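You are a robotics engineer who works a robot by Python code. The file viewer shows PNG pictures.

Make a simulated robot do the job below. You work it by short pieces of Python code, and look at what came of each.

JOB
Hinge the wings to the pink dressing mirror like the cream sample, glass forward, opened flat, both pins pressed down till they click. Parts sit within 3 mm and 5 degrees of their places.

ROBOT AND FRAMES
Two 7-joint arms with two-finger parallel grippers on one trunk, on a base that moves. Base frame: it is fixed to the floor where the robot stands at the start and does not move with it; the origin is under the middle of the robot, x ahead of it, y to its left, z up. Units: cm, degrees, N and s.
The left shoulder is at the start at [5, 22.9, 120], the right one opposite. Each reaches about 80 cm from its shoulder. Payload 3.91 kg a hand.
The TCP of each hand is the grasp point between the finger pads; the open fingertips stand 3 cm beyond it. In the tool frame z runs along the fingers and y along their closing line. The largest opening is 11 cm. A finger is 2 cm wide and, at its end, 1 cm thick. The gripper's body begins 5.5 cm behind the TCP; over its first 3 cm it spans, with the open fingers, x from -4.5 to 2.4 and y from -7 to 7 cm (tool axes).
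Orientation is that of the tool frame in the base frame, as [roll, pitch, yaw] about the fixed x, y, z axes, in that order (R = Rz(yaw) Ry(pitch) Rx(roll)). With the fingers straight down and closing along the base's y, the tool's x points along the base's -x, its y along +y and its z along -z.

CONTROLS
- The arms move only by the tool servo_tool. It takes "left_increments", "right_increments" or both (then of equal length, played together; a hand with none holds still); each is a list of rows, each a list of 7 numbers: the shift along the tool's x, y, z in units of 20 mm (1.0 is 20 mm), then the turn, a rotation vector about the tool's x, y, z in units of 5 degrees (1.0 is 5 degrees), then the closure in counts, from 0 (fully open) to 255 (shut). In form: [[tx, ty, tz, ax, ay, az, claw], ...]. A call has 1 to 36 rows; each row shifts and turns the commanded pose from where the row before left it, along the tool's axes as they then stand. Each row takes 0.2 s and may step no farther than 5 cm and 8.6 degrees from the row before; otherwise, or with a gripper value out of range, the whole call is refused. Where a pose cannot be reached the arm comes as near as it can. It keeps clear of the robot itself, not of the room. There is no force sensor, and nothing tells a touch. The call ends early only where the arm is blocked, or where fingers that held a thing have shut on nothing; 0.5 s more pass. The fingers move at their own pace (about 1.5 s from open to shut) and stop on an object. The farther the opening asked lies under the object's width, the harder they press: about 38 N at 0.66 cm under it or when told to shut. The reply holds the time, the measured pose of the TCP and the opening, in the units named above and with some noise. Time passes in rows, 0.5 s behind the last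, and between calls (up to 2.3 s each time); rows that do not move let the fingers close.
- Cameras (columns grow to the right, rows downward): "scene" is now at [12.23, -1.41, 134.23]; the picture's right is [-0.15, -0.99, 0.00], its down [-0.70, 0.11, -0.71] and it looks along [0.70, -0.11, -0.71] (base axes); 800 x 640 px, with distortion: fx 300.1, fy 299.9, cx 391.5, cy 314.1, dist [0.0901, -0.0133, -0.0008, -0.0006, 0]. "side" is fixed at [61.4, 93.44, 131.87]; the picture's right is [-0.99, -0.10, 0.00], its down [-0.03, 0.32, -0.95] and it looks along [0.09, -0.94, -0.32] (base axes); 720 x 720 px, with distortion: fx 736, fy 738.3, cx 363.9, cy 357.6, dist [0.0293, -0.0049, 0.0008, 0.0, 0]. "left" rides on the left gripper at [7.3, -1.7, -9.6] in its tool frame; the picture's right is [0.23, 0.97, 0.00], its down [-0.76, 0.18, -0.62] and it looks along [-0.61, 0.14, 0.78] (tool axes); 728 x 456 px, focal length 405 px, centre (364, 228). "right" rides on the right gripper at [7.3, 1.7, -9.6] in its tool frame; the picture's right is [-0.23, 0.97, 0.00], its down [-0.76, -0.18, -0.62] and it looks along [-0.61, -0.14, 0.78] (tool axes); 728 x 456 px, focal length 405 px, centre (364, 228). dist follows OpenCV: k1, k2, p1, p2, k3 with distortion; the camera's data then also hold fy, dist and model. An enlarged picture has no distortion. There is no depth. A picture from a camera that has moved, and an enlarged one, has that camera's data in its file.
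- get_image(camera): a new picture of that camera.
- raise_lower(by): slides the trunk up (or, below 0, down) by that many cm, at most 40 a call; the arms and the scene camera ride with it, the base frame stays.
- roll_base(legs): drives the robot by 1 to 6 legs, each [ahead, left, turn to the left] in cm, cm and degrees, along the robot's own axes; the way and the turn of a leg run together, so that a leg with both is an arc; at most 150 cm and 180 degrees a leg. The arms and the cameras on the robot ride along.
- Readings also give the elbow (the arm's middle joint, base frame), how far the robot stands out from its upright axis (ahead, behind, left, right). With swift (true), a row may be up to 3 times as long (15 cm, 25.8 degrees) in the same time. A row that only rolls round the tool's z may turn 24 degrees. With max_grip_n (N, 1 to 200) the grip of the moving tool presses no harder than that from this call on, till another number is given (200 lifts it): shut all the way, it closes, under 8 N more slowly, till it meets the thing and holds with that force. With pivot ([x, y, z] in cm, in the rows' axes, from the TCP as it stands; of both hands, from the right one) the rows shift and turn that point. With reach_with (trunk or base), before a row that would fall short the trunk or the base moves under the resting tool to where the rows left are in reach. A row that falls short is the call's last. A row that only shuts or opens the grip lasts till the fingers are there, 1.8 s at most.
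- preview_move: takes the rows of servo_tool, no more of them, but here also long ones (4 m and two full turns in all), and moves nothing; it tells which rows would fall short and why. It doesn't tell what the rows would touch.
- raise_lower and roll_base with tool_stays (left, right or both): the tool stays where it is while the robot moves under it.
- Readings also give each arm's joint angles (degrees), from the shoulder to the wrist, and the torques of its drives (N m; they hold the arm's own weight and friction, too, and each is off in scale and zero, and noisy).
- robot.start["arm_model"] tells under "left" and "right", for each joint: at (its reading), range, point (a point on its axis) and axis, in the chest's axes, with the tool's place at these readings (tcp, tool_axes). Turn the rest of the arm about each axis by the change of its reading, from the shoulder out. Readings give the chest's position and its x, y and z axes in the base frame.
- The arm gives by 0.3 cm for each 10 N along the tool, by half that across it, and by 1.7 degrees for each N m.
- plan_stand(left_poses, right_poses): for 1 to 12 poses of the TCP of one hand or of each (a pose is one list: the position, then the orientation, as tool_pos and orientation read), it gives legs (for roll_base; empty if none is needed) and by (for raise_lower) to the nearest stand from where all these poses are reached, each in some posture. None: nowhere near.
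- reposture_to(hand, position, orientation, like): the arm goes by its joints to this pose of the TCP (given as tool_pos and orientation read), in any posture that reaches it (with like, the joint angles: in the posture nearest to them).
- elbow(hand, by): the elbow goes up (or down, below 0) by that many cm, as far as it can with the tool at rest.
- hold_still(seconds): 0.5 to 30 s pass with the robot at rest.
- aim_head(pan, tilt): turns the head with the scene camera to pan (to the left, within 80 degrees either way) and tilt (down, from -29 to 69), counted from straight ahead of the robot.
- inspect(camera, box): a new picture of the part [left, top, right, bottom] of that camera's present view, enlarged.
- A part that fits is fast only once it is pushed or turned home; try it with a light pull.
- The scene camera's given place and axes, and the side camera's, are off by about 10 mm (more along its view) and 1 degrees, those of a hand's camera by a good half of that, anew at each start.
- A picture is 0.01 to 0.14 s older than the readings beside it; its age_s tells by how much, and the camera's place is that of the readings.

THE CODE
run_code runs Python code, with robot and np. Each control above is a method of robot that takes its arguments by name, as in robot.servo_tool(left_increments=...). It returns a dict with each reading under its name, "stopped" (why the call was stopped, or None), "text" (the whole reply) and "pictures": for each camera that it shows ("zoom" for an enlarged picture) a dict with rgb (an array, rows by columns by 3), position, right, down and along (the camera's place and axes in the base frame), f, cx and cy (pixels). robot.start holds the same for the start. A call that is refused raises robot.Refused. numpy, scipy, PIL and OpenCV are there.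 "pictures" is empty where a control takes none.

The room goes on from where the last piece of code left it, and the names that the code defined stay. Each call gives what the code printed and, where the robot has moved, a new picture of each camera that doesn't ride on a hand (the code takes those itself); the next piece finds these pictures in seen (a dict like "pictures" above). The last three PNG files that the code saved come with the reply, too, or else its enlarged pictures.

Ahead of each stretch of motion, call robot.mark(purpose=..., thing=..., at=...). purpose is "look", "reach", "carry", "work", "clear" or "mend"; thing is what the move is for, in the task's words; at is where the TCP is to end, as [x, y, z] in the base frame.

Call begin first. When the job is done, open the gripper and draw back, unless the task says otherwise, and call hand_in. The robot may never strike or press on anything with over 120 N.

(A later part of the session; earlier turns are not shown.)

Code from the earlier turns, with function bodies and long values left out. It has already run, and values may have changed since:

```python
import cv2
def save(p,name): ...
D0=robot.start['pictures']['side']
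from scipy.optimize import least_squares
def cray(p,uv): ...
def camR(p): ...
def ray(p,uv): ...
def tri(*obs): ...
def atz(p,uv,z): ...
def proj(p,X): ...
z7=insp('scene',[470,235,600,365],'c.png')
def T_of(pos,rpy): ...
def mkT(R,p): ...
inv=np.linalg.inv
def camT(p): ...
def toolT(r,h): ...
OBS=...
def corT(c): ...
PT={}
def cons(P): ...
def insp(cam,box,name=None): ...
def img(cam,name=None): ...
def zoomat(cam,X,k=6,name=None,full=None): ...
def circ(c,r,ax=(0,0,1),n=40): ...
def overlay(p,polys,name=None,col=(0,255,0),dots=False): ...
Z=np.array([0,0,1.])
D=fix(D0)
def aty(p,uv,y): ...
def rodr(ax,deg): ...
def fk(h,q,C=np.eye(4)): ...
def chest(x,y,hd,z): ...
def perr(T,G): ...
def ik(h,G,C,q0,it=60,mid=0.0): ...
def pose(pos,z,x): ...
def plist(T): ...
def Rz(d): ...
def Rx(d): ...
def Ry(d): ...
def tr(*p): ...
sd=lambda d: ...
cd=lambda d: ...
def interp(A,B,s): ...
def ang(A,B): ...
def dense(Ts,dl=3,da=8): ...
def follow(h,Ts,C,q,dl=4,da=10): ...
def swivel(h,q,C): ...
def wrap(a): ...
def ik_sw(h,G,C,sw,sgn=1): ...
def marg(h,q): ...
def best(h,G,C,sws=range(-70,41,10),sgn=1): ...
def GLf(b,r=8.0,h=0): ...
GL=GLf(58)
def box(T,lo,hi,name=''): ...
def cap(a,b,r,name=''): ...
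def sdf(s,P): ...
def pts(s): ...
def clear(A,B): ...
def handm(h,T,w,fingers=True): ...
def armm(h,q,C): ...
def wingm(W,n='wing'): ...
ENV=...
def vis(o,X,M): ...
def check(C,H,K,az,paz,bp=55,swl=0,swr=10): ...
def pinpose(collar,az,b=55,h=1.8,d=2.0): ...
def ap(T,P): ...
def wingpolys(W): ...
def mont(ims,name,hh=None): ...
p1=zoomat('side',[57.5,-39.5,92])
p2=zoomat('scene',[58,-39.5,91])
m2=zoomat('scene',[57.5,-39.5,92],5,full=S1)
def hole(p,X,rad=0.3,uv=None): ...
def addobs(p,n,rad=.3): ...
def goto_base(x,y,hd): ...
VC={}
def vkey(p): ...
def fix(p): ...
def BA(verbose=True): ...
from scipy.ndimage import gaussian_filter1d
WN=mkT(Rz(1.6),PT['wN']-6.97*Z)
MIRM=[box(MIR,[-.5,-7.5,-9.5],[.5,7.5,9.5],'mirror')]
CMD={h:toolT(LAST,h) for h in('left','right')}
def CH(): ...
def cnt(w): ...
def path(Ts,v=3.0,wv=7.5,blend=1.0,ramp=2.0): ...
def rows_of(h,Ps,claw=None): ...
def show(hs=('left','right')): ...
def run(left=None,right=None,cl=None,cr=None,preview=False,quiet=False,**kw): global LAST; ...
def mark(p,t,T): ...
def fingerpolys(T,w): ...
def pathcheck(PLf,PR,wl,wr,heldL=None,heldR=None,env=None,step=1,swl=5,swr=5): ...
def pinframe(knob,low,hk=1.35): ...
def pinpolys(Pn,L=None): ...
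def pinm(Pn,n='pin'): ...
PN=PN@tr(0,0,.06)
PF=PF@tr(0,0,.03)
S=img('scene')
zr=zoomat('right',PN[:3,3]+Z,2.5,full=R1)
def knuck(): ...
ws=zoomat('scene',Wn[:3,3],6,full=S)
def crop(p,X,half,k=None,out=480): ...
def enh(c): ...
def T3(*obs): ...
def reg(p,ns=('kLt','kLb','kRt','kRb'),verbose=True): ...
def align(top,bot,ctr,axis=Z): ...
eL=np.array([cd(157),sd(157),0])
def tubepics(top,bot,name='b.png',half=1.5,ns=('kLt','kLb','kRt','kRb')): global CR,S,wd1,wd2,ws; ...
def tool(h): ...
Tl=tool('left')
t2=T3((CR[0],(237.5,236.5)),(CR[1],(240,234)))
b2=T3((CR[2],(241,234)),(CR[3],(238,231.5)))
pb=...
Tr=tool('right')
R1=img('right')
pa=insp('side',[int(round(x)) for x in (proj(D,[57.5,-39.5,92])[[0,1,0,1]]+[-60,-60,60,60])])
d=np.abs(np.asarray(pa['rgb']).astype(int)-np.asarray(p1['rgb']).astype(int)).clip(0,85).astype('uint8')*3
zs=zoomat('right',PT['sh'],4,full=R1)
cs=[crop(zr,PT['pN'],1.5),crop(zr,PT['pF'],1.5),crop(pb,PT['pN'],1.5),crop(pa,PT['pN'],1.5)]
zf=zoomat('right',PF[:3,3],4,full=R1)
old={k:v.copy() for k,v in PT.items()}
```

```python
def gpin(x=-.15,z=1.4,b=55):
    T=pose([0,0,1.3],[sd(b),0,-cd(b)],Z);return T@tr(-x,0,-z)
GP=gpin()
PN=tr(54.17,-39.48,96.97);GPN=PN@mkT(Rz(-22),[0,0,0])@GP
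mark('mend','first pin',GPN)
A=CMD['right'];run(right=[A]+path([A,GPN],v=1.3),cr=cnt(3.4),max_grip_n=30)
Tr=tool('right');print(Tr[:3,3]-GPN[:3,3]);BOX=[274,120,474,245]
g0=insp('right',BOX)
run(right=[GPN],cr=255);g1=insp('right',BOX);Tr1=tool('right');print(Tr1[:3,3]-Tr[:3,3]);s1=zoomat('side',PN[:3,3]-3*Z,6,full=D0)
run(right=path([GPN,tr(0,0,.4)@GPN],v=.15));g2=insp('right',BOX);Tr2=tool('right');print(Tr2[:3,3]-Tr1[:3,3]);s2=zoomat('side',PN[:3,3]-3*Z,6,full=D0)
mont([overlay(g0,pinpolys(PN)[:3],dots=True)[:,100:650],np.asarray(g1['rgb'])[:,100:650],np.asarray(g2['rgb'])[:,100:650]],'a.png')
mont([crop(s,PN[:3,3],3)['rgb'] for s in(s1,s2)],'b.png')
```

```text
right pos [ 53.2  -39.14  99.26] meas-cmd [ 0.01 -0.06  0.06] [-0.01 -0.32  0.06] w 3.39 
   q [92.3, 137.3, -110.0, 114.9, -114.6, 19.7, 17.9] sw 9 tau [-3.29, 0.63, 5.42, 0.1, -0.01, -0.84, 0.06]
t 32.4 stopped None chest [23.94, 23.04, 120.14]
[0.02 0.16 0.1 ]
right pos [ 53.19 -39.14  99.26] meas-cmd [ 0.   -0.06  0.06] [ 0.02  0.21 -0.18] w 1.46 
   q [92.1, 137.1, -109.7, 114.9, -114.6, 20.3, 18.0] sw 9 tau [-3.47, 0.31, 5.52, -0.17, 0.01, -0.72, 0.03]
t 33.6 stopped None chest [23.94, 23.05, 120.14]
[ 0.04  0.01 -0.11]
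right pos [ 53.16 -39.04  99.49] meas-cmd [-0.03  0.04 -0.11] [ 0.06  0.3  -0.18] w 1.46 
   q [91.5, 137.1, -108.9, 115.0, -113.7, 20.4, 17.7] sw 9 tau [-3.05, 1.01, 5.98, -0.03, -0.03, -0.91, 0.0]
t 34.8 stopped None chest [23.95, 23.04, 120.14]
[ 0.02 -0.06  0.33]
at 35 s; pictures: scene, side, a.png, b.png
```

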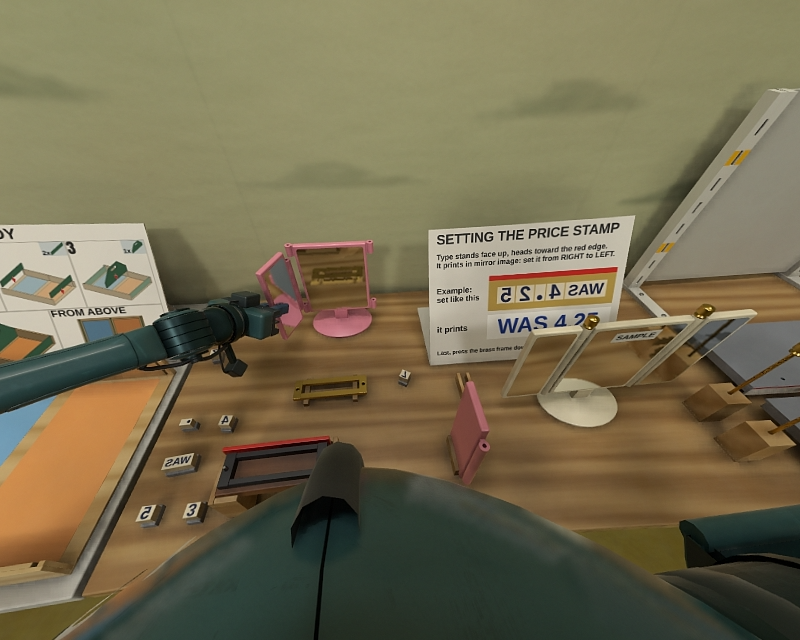

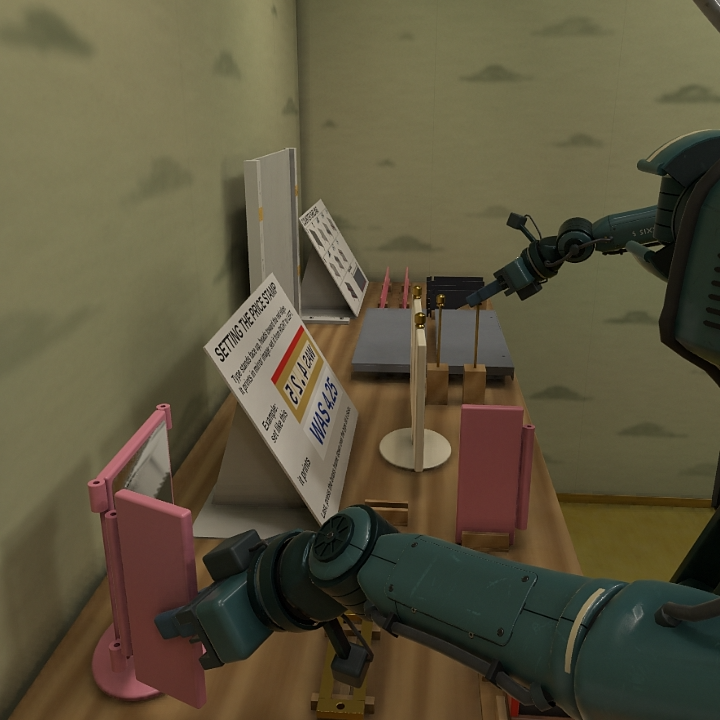

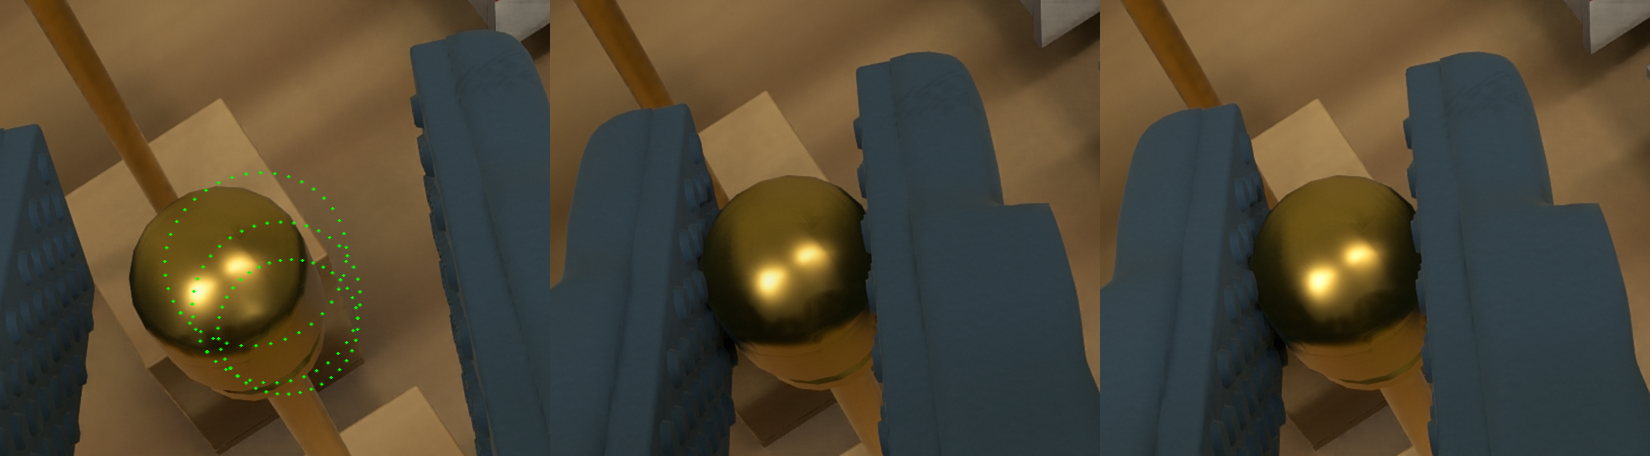

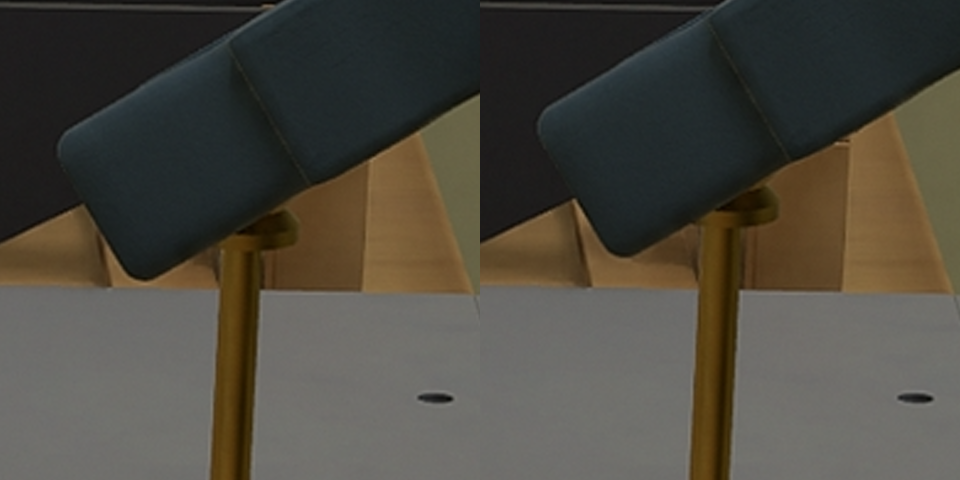

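```python
CMD['right']=interp(CMD['right'],Tr2,.7);A=CMD['right']
mark('carry','first pin',pinpose(PT['kLt']+20*Z,45))
run(right=path([A,tr(-.02,-.1,.6)@A,tr(-.02,-.1,8)@A],v=.6))
Tr=tool('right');Pn=Tr@inv(GP);g3=insp('right',BOX)
pa=zoomat('side',ap(Pn,[0,0,-8.5]),6,full=D0);pb=zoomat('scene',ap(Pn,[0,0,-14]),6)
mont([overlay(pa,pinpolys(Pn),dots=True),overlay(pb,pinpolys(Pn),dots=True)],'a.png');save(g3,'b.png')
```

```text
right pos [ 53.04 -39.23 107.45] meas-cmd [-0.18 -0.12 -0.09] [-0.08  0.09 -0.15] w 1.45 
   q [82.9, 139.3, -91.8, 117.6, -97.3, 27.5, 11.0] sw 8 tau [-3.98, 1.91, 5.87, -1.24, 0.05, -1.0, -0.04]
t 38.4 stopped None chest [23.95, 23.04, 120.14]
at 38 s; pictures: scene, side, a.png, b.png
```

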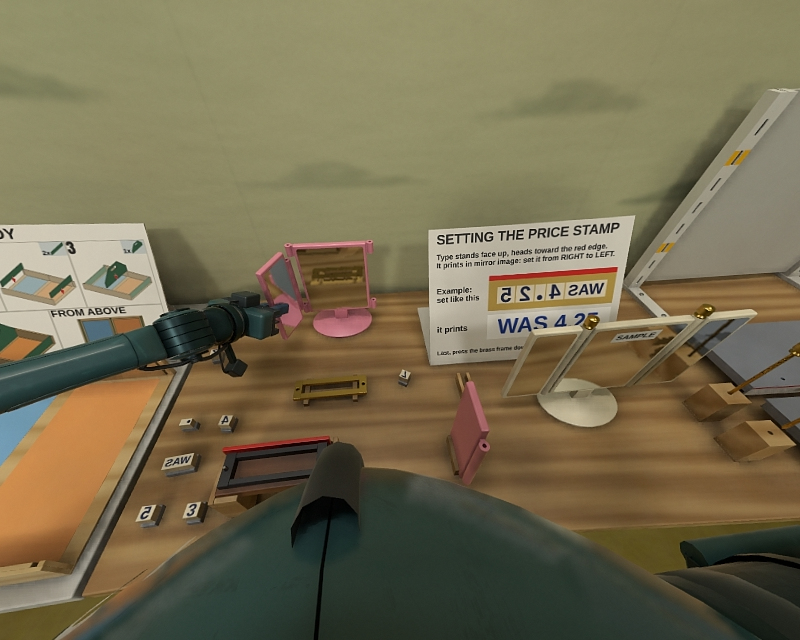

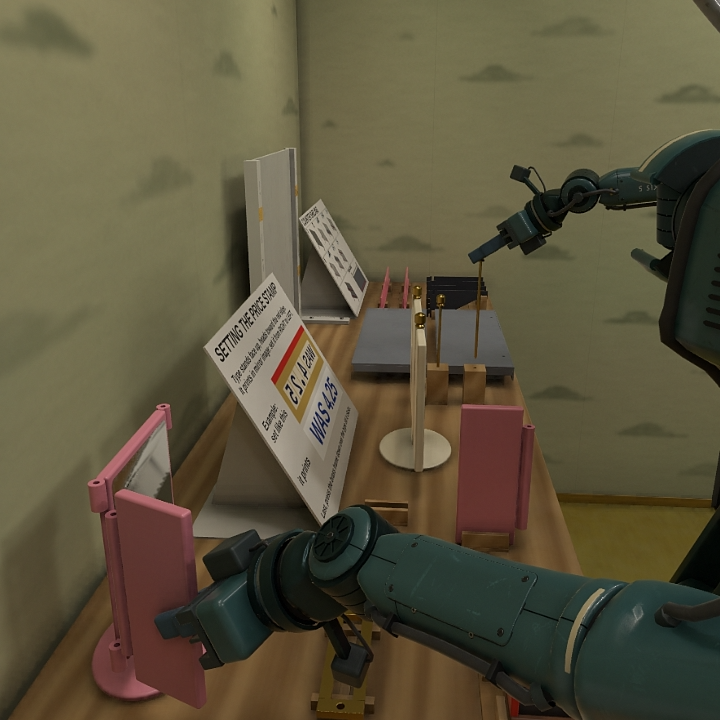

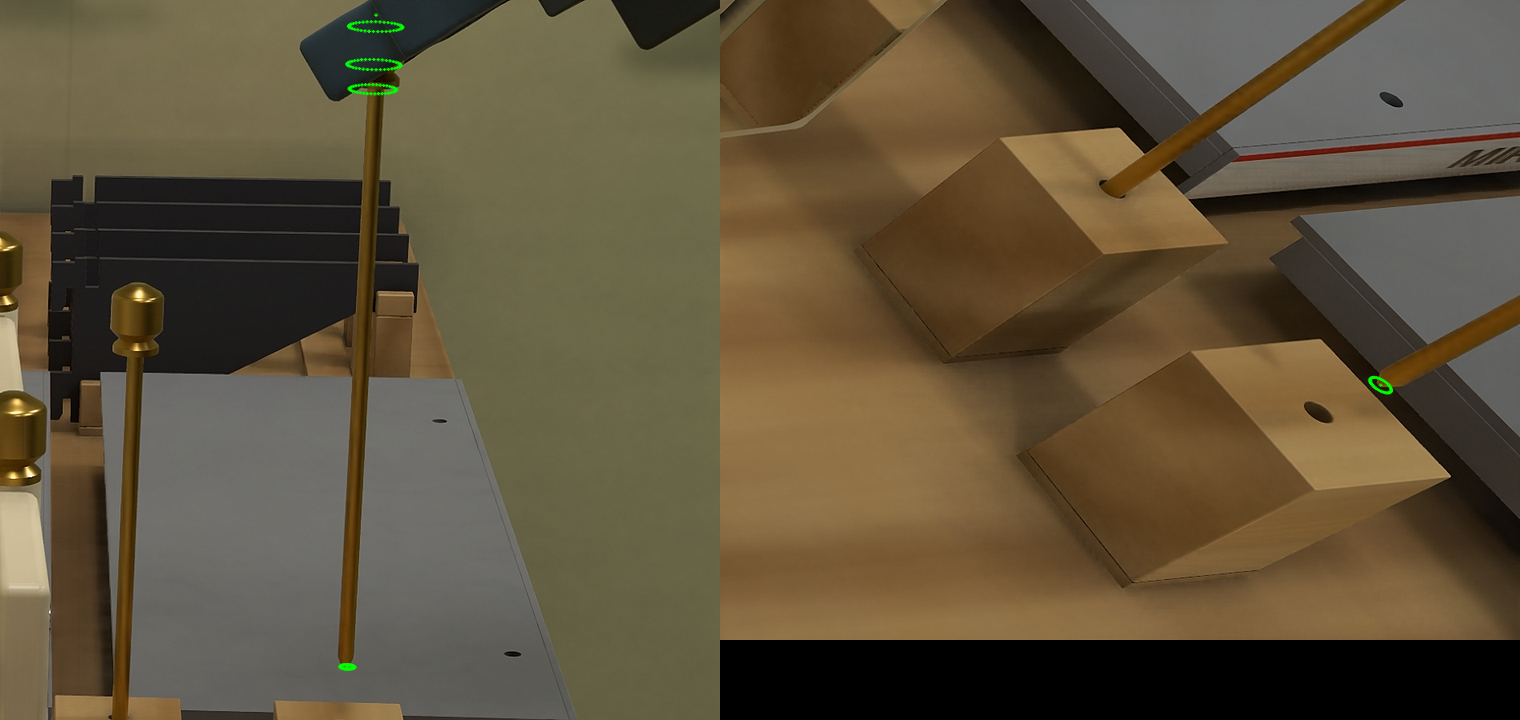

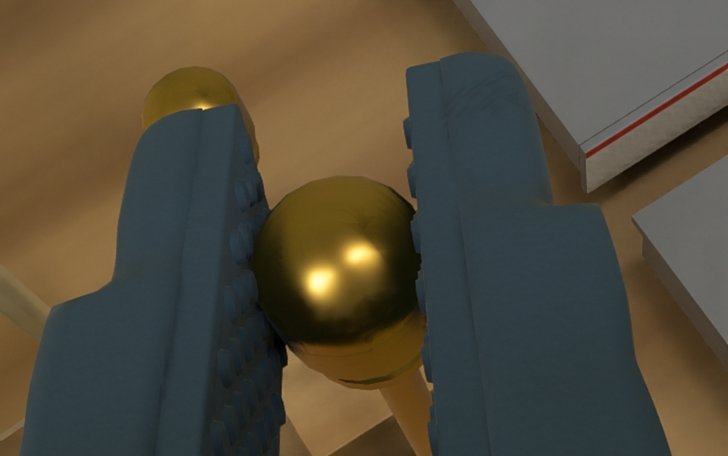

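```python
def ppose(collar,az): return mkT(Rz(az),collar)@GP
A=CMD['right']=Tr
Tg=ppose(PT['kLt']+(18.3+1.3)*Z,45)
PR=path([A,ppose([54.3,-36,114],-17),ppose([57,-12,123],12),ppose([68,12,124],34),ppose(PT['kLt']+[-3,-4,21.5],45),Tg],v=3.5,wv=6,blend=2.5,ramp=3)
res=pathcheck([CMD['left']],PR,1.2,1.5,heldL=lambda T:wingm(T@inv(GL),'held'),heldR=lambda T:pinm(T@inv(GP),'heldpin'),env=ENV+MIRM+wingm(WN)+pinm(PF))
print(min(clear(pinm(T@inv(GP)),ENV+MIRM+wingm(WN)+pinm(PF)) for T in PR[3:-5]))
r=run(right=PR,preview=True)
if 'every row' in r['text']: run(right=PR)
```

```text
1 31 [(2.6, 'held', 'heldpin shaft', 29), (1.0, 'held tube', 'mirror', 0), (1.3, 'heldpin shaft', 'mirror', 29)]
(3.0, 'pin shaft', 'sample')
31 rows: every row is in reach
right pos [ 88.96  39.85 123.9 ] meas-cmd [-0.05  0.04  0.26] [-0.1  -0.38 -0.09] w 1.45 
   q [91.7, -3.7, -57.9, 52.1, -120.8, 61.8, 11.9] sw -29 tau [17.54, 0.82, 3.77, 1.05, 0.06, -1.14, -0.02]
t 45.0 stopped None chest [23.88, 23.19, 120.23]
at 45 s; pictures: scene, side
```

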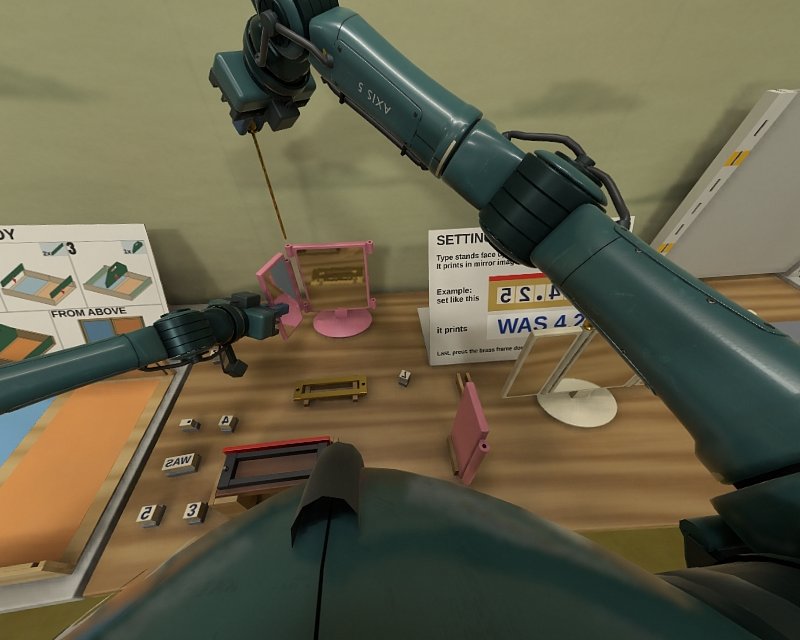

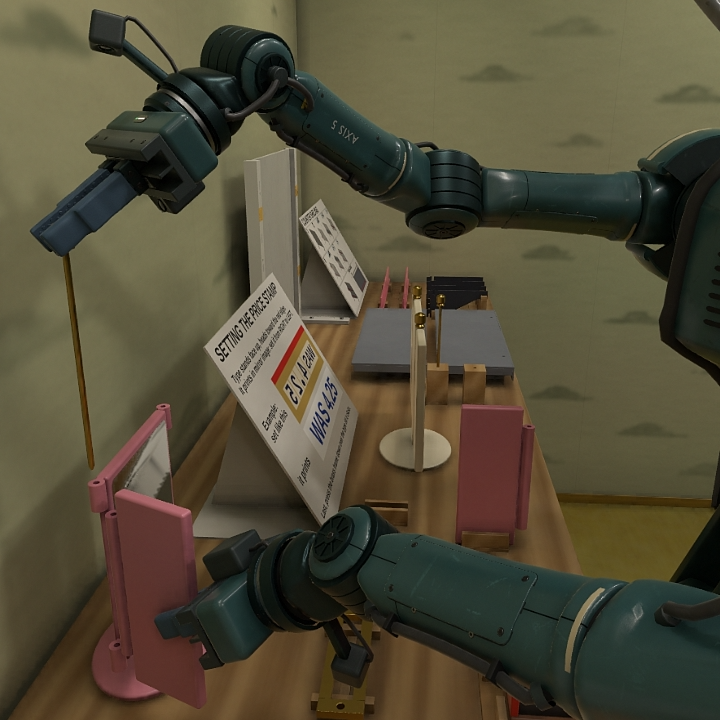

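```python
def shaftpts(p,a,b,n=25,wid=.75):
    """centre points of the brass shaft between 3D guesses a and b"""
    q=fix(p);im=np.asarray(p['rgb']).astype(np.float32);sc=(im[...,0]-im[...,2])/(im.sum(2)+20);H,W=sc.shape;out=[]
    d=proj(q,b)-proj(q,a);d/=np.linalg.norm(d);nr=np.array([-d[1],d[0]])
    for X in np.linspace(a,b,n):
        u=proj(q,X);s=p['f']/((X-q['position'])@q['along']);t=np.arange(-wid*s,wid*s,.25)
        G=u+t[:,None,None]*nr+np.arange(-3,4)[None,:,None]*d
        if G.min()<2 or G[...,0].max()>W-3 or G[...,1].max()>H-3: continue
        pr=cv2.remap(im[...,2],G[...,0].astype('f4'),G[...,1].astype('f4'),cv2.INTER_LINEAR).mean(1);g=np.gradient(gaussian_filter1d(pr,3))
        bestv=max(((-g[i]+g[i+w],i,w) for w in range(int(.42*s*4),int(.68*s*4)) for i in [int(np.argmax(-g[:-w]+g[w:]))]))
        out.append((u+nr*(t[bestv[1]]+bestv[2]/8),bestv[2]/4/s))
    return out
def fitpin(pics,a,b):
    rays=[(p['cam'],ray(fix(p),uv),w) for p in pics for uv,w in shaftpts(p,a,b)]
    def res(x):
        A=np.r_[x[:2],a[2]];B=np.r_[x[2:],b[2]];d=(B-A)/np.linalg.norm(B-A)
        return np.array([(A-o)@np.cross(d,r)/np.linalg.norm(np.cross(d,r)) for _,(o,r),_ in rays])
    s=least_squares(res,np.r_[a[:2],b[:2]],loss='cauchy',f_scale=.015)
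    for c in sorted({r[0] for r in rays}):
        m=np.array([r[0]==c for r in rays]);print(c,m.sum(),'med res %.3f'%np.median(np.abs(s.fun[m])),'width %.2f'%np.median([r[2] for r in rays if r[0]==c]))
    return np.r_[s.x[:2],a[2]],np.r_[s.x[2:],b[2]]
np.set_printoptions(precision=3)
HL=np.r_[(PT['kLt'][:2]+PT['kLb'][:2])/2,(PT['kLb'][2]+PT['kLt'][2]-2.48)/2];HR=np.r_[(PT['kRt'][:2]+PT['kRb'][:2])/2,(PT['kRb'][2]+PT['kRt'][2]-2.48)/2]
sh=PT['kLt']-old['kLt'];Tl2=tool('left');print('left moved',Tl2[:3,3]-Tl[:3,3])
top,bot=t2[0]+sh,b2[0]+sh;tubepics(top,bot)
Tr=tool('right');Pn=Tr@inv(GP)
def pinpics(Pn,hs=(-3,-9.5,-16),hs2=(-5,-14)): return [zoomat('side',ap(Pn,[0,0,h]),6,full=D0) for h in hs]+[zoomat('scene',ap(Pn,[0,0,h]),6,full=S) for h in hs2]
pp=pinpics(Pn);pa_,pb_=fitpin(pp,ap(Pn,[0,0,-2]),ap(Pn,[0,0,-17.3]));print(pa_,pb_,PT['kLt'],ap(Pn,[0,0,-2]),ap(Pn,[0,0,-17.3]))
ax=(pa_-pb_)/np.linalg.norm(pa_-pb_);tip=pb_-ax*1.0
TCr=[crop(p,tip,1.5) for p in(pp[2],pp[4])];mont([overlay(enh(c),[circ(tip,.1,n=12),circ(pb_,.25,n=16)],dots=True) for c in TCr],'a.png')
```

```text
left moved [ 0.023 -0.017 -0.135]
reg [-0.019 -0.015 -0.058 -0.007 -0.02   0.05 ] [ 0.069  0.018 -0.246 -0.301 -0.112 -0.145  0.278  0.439]
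scene 40 med res 0.001 width 0.51
side 35 med res 0.001 width 0.53
[ 89.757  40.624 119.566] [ 89.921  40.658 104.267] [ 89.758  40.564 101.813] [ 89.736  40.712 119.566] [ 89.803  40.671 104.267]
at 45 s; pictures: b.png, a.png
```

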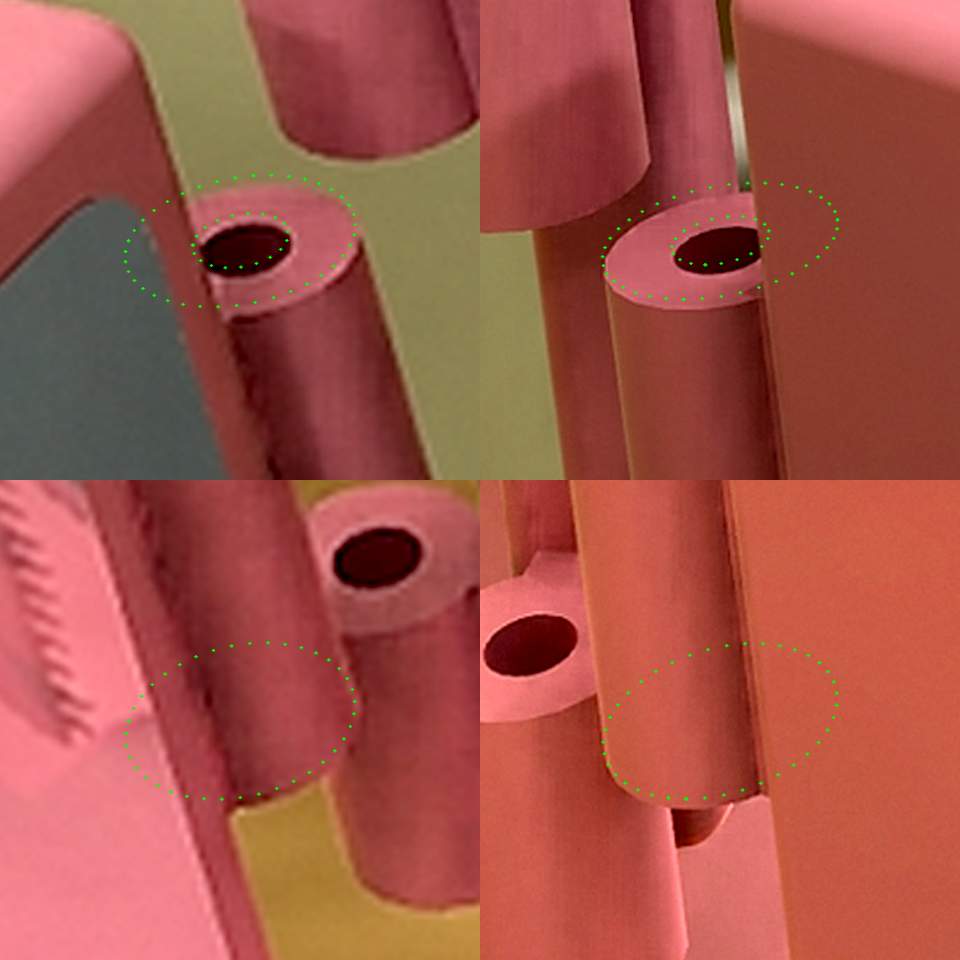

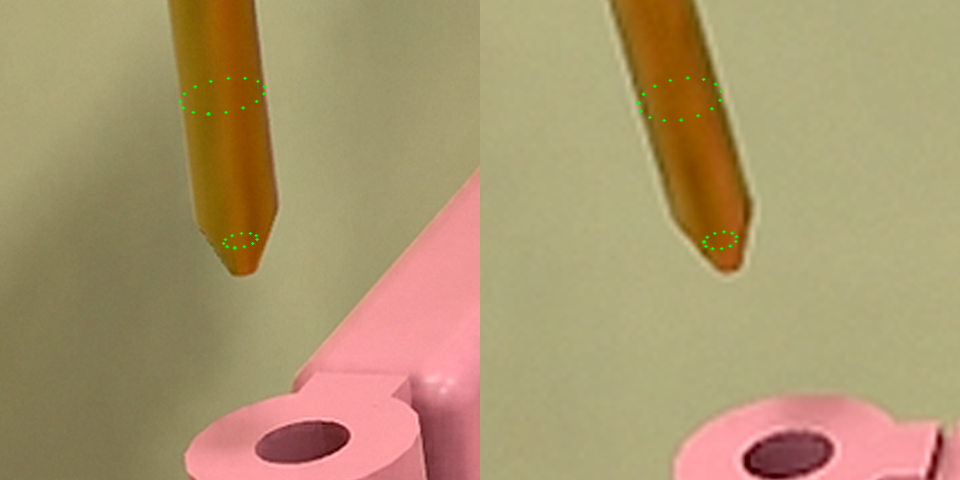

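```python
t2=T3((CR[0],(245,249)),(CR[1],(242,250)));b2=T3((CR[2],(243,249)),(CR[3],(242,249)));print(t2,b2,t2[0]-b2[0],(t2[0]+b2[0])/2-HL)
top,bot=t2[0],b2[0]
tip=T3((TCr[0],(244.5,270)),(TCr[1],(248,267)));print(tip);tip=pb_+ax*(tip[0][2]-pb_[2])
Dl=align(top,bot,HL+1.1*eL-0.01*Z)
Dr=align(tip+18*ax,tip,PT['kLt']+(9+.5)*Z)
CMD['left']=Tl2;CMD['right']=Tr
mark('carry','left wing between the knuckles',tr(-1.1*eL)@Dl@Tl2)
run(left=path([Tl2,Dl@Tl2],v=.25),right=path([Tr,Dr@Tr],v=.35))
Tl3=tool('left');print(ap(Tl3@inv(Tl2),(top+bot)/2)-HL-1.1*eL)
top,bot=ap(Dl,top),ap(Dl,bot);tip=ap(Dr,tip);tubepics(top,bot,ns=('kLt','kRt','kRb'))
k1=zoomat('side',PT['kLt'],6,full=D0);print('knuckle shift px',np.array(hole(k1,PT['kLt']))-proj(fix(k1),PT['kLt']))
```

```text
(array([88.237, 41.205, 99.269]), array([0.004, 0.004])) (array([88.251, 41.194, 85.241]), array([0.001, 0.001])) [-0.013  0.011 14.028] [-1.52   0.63  -0.034]
(array([ 89.932,  40.661, 103.065]), array([0.008, 0.008]))
left pos [81.11 43.93 92.44] meas-cmd [-0.088 -0.003  0.02 ] [ 0.01   0.164 -0.114] w 1.18 
   q [66.4, 48.3, -90.8, 97.3, -158.0, 27.0, -120.4] sw 1 tau [13.52, 1.69, 7.23, 1.82, -0.63, -0.58, 0.08]
right pos [ 88.81  39.81 123.11] meas-cmd [-0.204 -0.113  0.061] [ 0.263 -0.099 -0.036] w 1.45 
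   q [91.0, -3.4, -58.1, 52.6, -120.8, 61.7, 12.2] sw -29 tau [17.07, 1.42, 4.03, 1.59, 0.02, -1.11, -0.03]
t 46.2 stopped None chest [23.88, 23.18, 120.23]
[-0.063 -0.011  0.105]
reg [-0.023 -0.025 -0.067 -0.021 -0.011  0.022] [ 0.028 -0.184 -0.158 -0.156  0.129  0.38 ]
knuckle shift px [-0.121 -0.059]
at 46 s; pictures: scene, side, b.png
```

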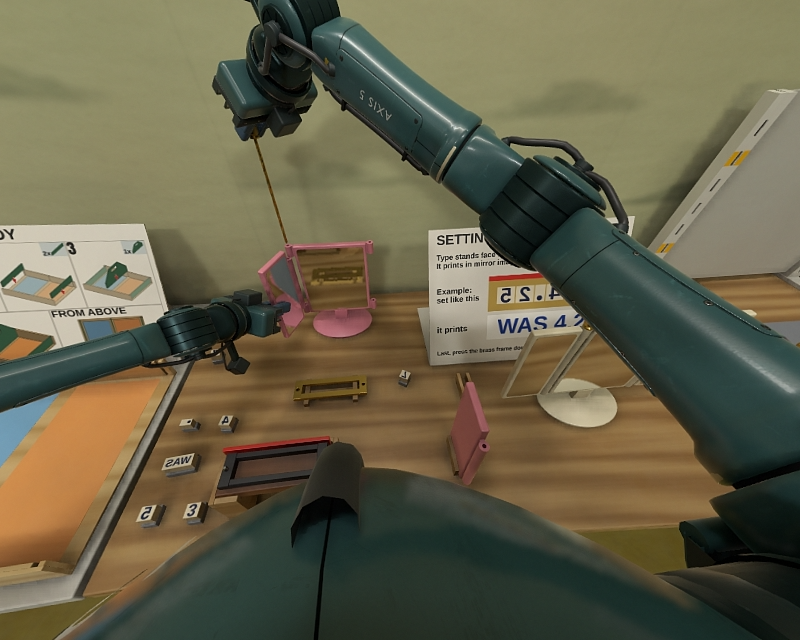

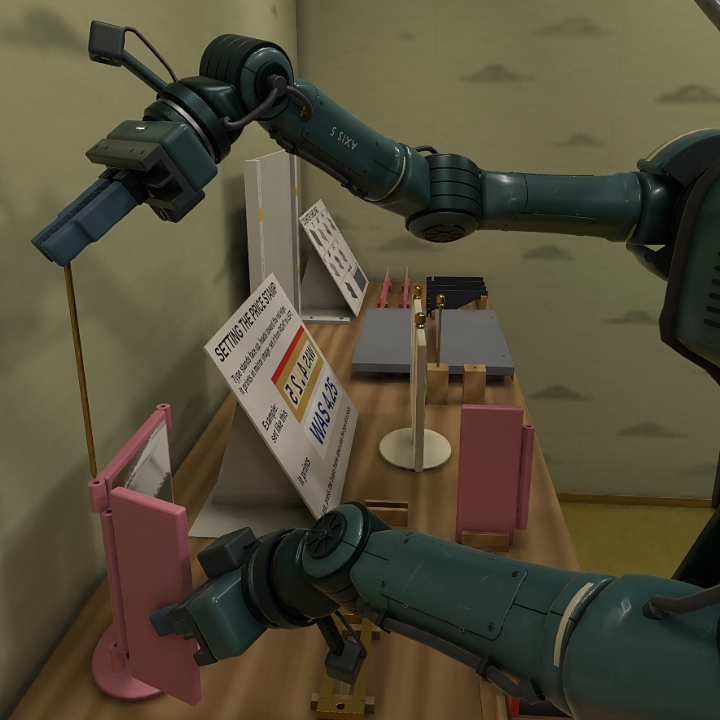

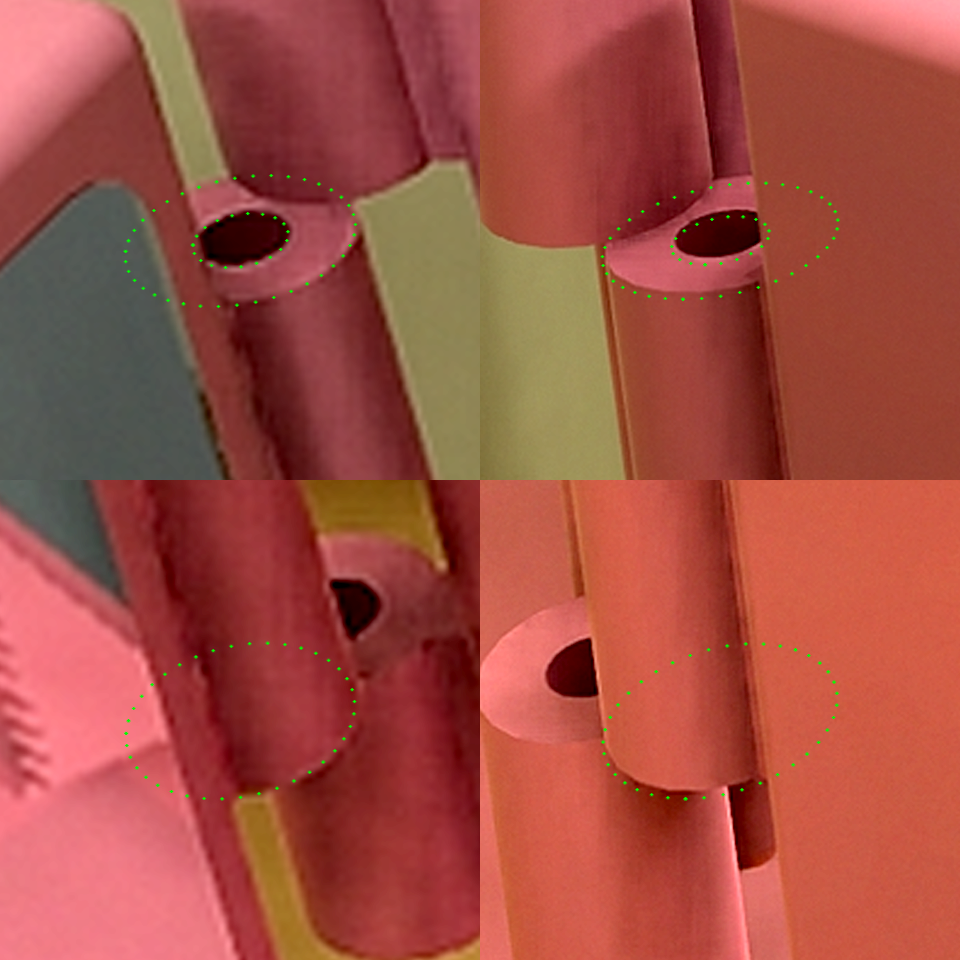

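```python
t2=T3((CR[0],(244,237)),(CR[1],(243,233)));b2=T3((CR[2],(244,236)),(CR[3],(240,232)));print(t2,b2,t2[0]-b2[0],(t2[0]+b2[0])/2-HL)
top,bot=t2[0],b2[0]
axL=(PT['kLt']-PT['kLb']);axL/=np.linalg.norm(axL)
Dl=align(top,bot,HL-0.01*Z,axL);A=CMD['left']
run(left=path([A,Dl@A],v=.3))
top,bot=ap(Dl,top),ap(Dl,bot);tubepics(top,bot,ns=('kLt','kRt','kRb'))
mont([enh(c)['rgb'] for c in CR],'c.png')
Tr=tool('right');Pn=Tr@inv(GP)
pp=pinpics(Pn);pa_,pb_=fitpin(pp,ap(Pn,[0,0,-2]),ap(Pn,[0,0,-17.3]));print(pa_,pb_,PT['kLt'])
print('knuckle shift px',np.array(hole(pp[2],PT['kLt']))-proj(fix(pp[2]),PT['kLt']))
TCr=[crop(p,tip,1.5) for p in(pp[2],pp[4])];mont([overlay(enh(c),[circ(tip,.08,n=12)],dots=True) for c in TCr],'a.png')
```

```text
(array([88.742, 40.966, 99.322]), array([0.002, 0.002])) (array([88.758, 40.969, 85.296]), array([0.004, 0.004])) [-0.016 -0.003 14.026] [-1.014  0.398  0.02 ]
left pos [82.2  43.44 92.46] meas-cmd [-0.011 -0.095  0.065] [-0.018  0.137 -0.114] w 1.18 
   q [67.1, 46.5, -91.2, 94.9, -156.9, 26.4, -121.1] sw 1 tau [13.89, 1.28, 6.76, 1.69, -0.64, -0.61, 0.0]
t 47.6 stopped None chest [23.89, 23.19, 120.23]
reg [-0.018 -0.024 -0.067 -0.02  -0.01   0.024] [ 0.019 -0.175 -0.129 -0.154  0.111  0.368]
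scene 42 med res 0.001 width 0.51
side 36 med res 0.001 width 0.53
[ 89.755  40.615 118.776] [ 89.781  40.674 103.476] [ 89.758  40.564 101.813]
knuckle shift px [0.223 0.237]
at 48 s; pictures: scene, side, b.png, c.png, a.png
```

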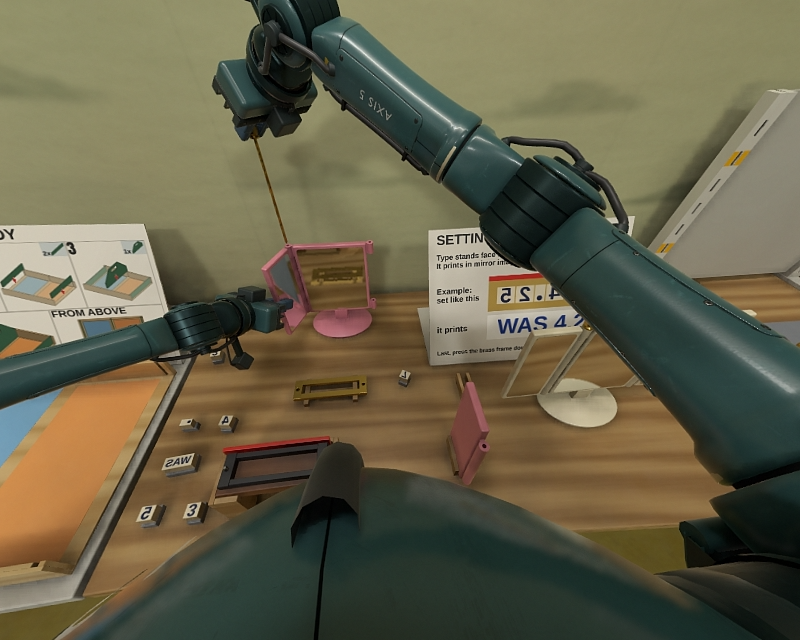

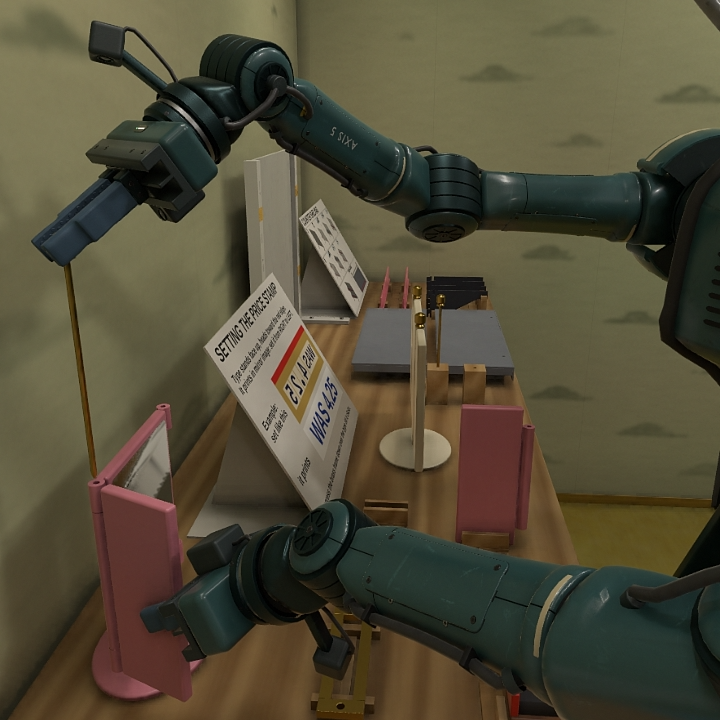

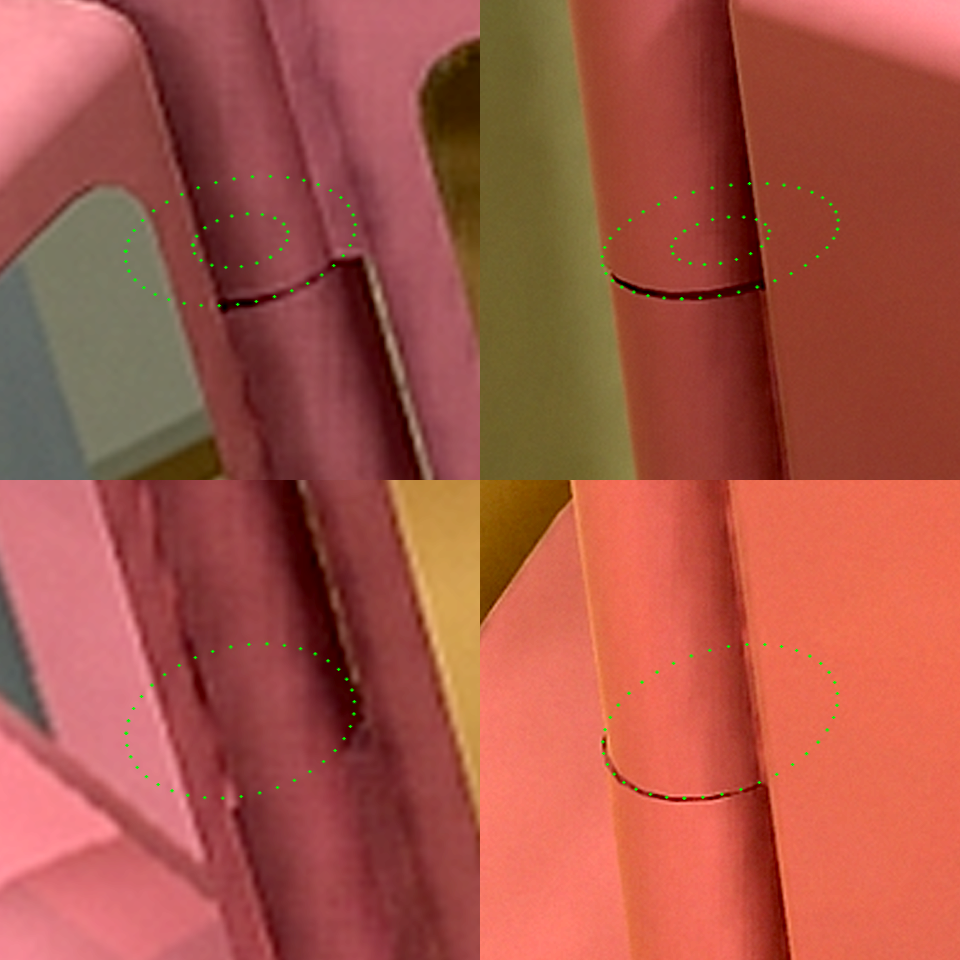

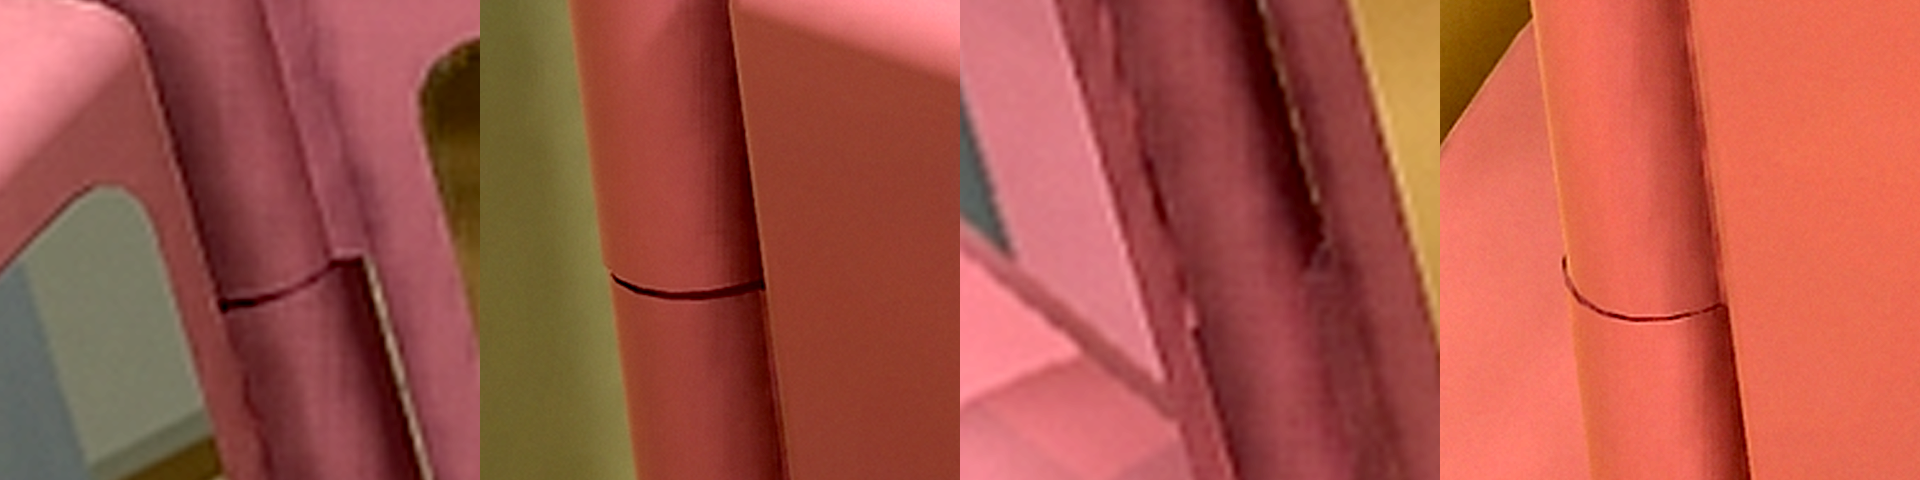

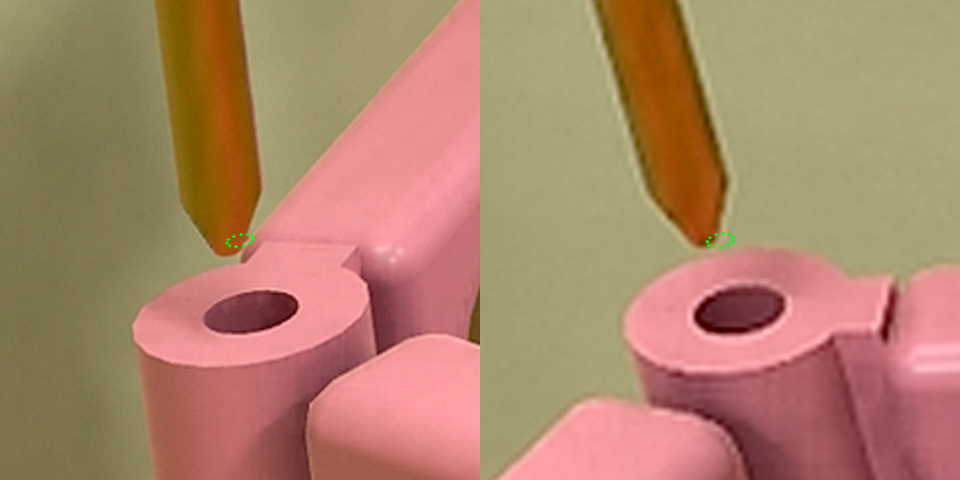

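```python
ax=(pa_-pb_)/np.linalg.norm(pa_-pb_);tipz=T3((TCr[0],(229,250)),(TCr[1],(224,242)))[0][2];tip=pb_+ax*(tipz-pb_[2]);print(tip)
Dr=align(tip+18*ax,tip,PT['kLt']+(9+.3)*axL,axL);A=CMD['right'];B=Dr@A
mark('work','first pin',tr(0,0,-18.6)@B)
run(right=path([A,B],v=.12)+path([B,tr(-3.8*axL)@B],v=.45));depth=3.5
def pinstate(K,depth,hs,hs2,ns=('kRt','kRb')):
    global S,pp,pa_,pb_
    S=img('scene');Pn=tr(K+(18.4-depth)*Z)
    VC.setdefault(vkey(S),VC[vkey(ws)])
    pp=pinpics(Pn,hs,hs2);pa_,pb_=fitpin(pp,ap(Pn,[0,0,-1.5]),K+1.2*Z);print('shaft',pa_-K,pb_-K)
    w=zoomat('scene',(HL+HR)/2,6,full=S)
    for n in ns: print(n,'shift px',np.array(hole(w,PT[n]))-proj(fix(w),PT[n]))
    return w
w=pinstate(PT['kLt'],depth,(-4,-12),(-8,))
mont([enh(crop(pp[1],PT['kLt']-Z,2))['rgb'],enh(crop(w,PT['kLt']-Z,2))['rgb'],np.asarray(insp('right',BOX)['rgb'])],'a.png')
```

```text
[ 89.783  40.679 102.294]
right pos [ 88.85  39.74 119.03] meas-cmd [-0.163 -0.137 -0.041] [ 0.404 -0.198  0.082] w 1.45 
   q [86.5, -1.7, -60.2, 56.4, -123.1, 58.9, 14.2] sw -28 tau [17.18, 0.44, 4.23, 1.47, -0.05, -1.05, 0.06]
t 51.1 stopped None chest [23.88, 23.19, 120.23]
scene 25 med res 0.001 width 0.51
side 29 med res 0.001 width 0.53
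shaft [ 0.013  0.051 13.4  ] [-0.002  0.048  1.2  ]
kRt shift px [0.129 0.092]
kRb shift px [-0.333 -0.489]
at 51 s; pictures: scene, side, a.png
```

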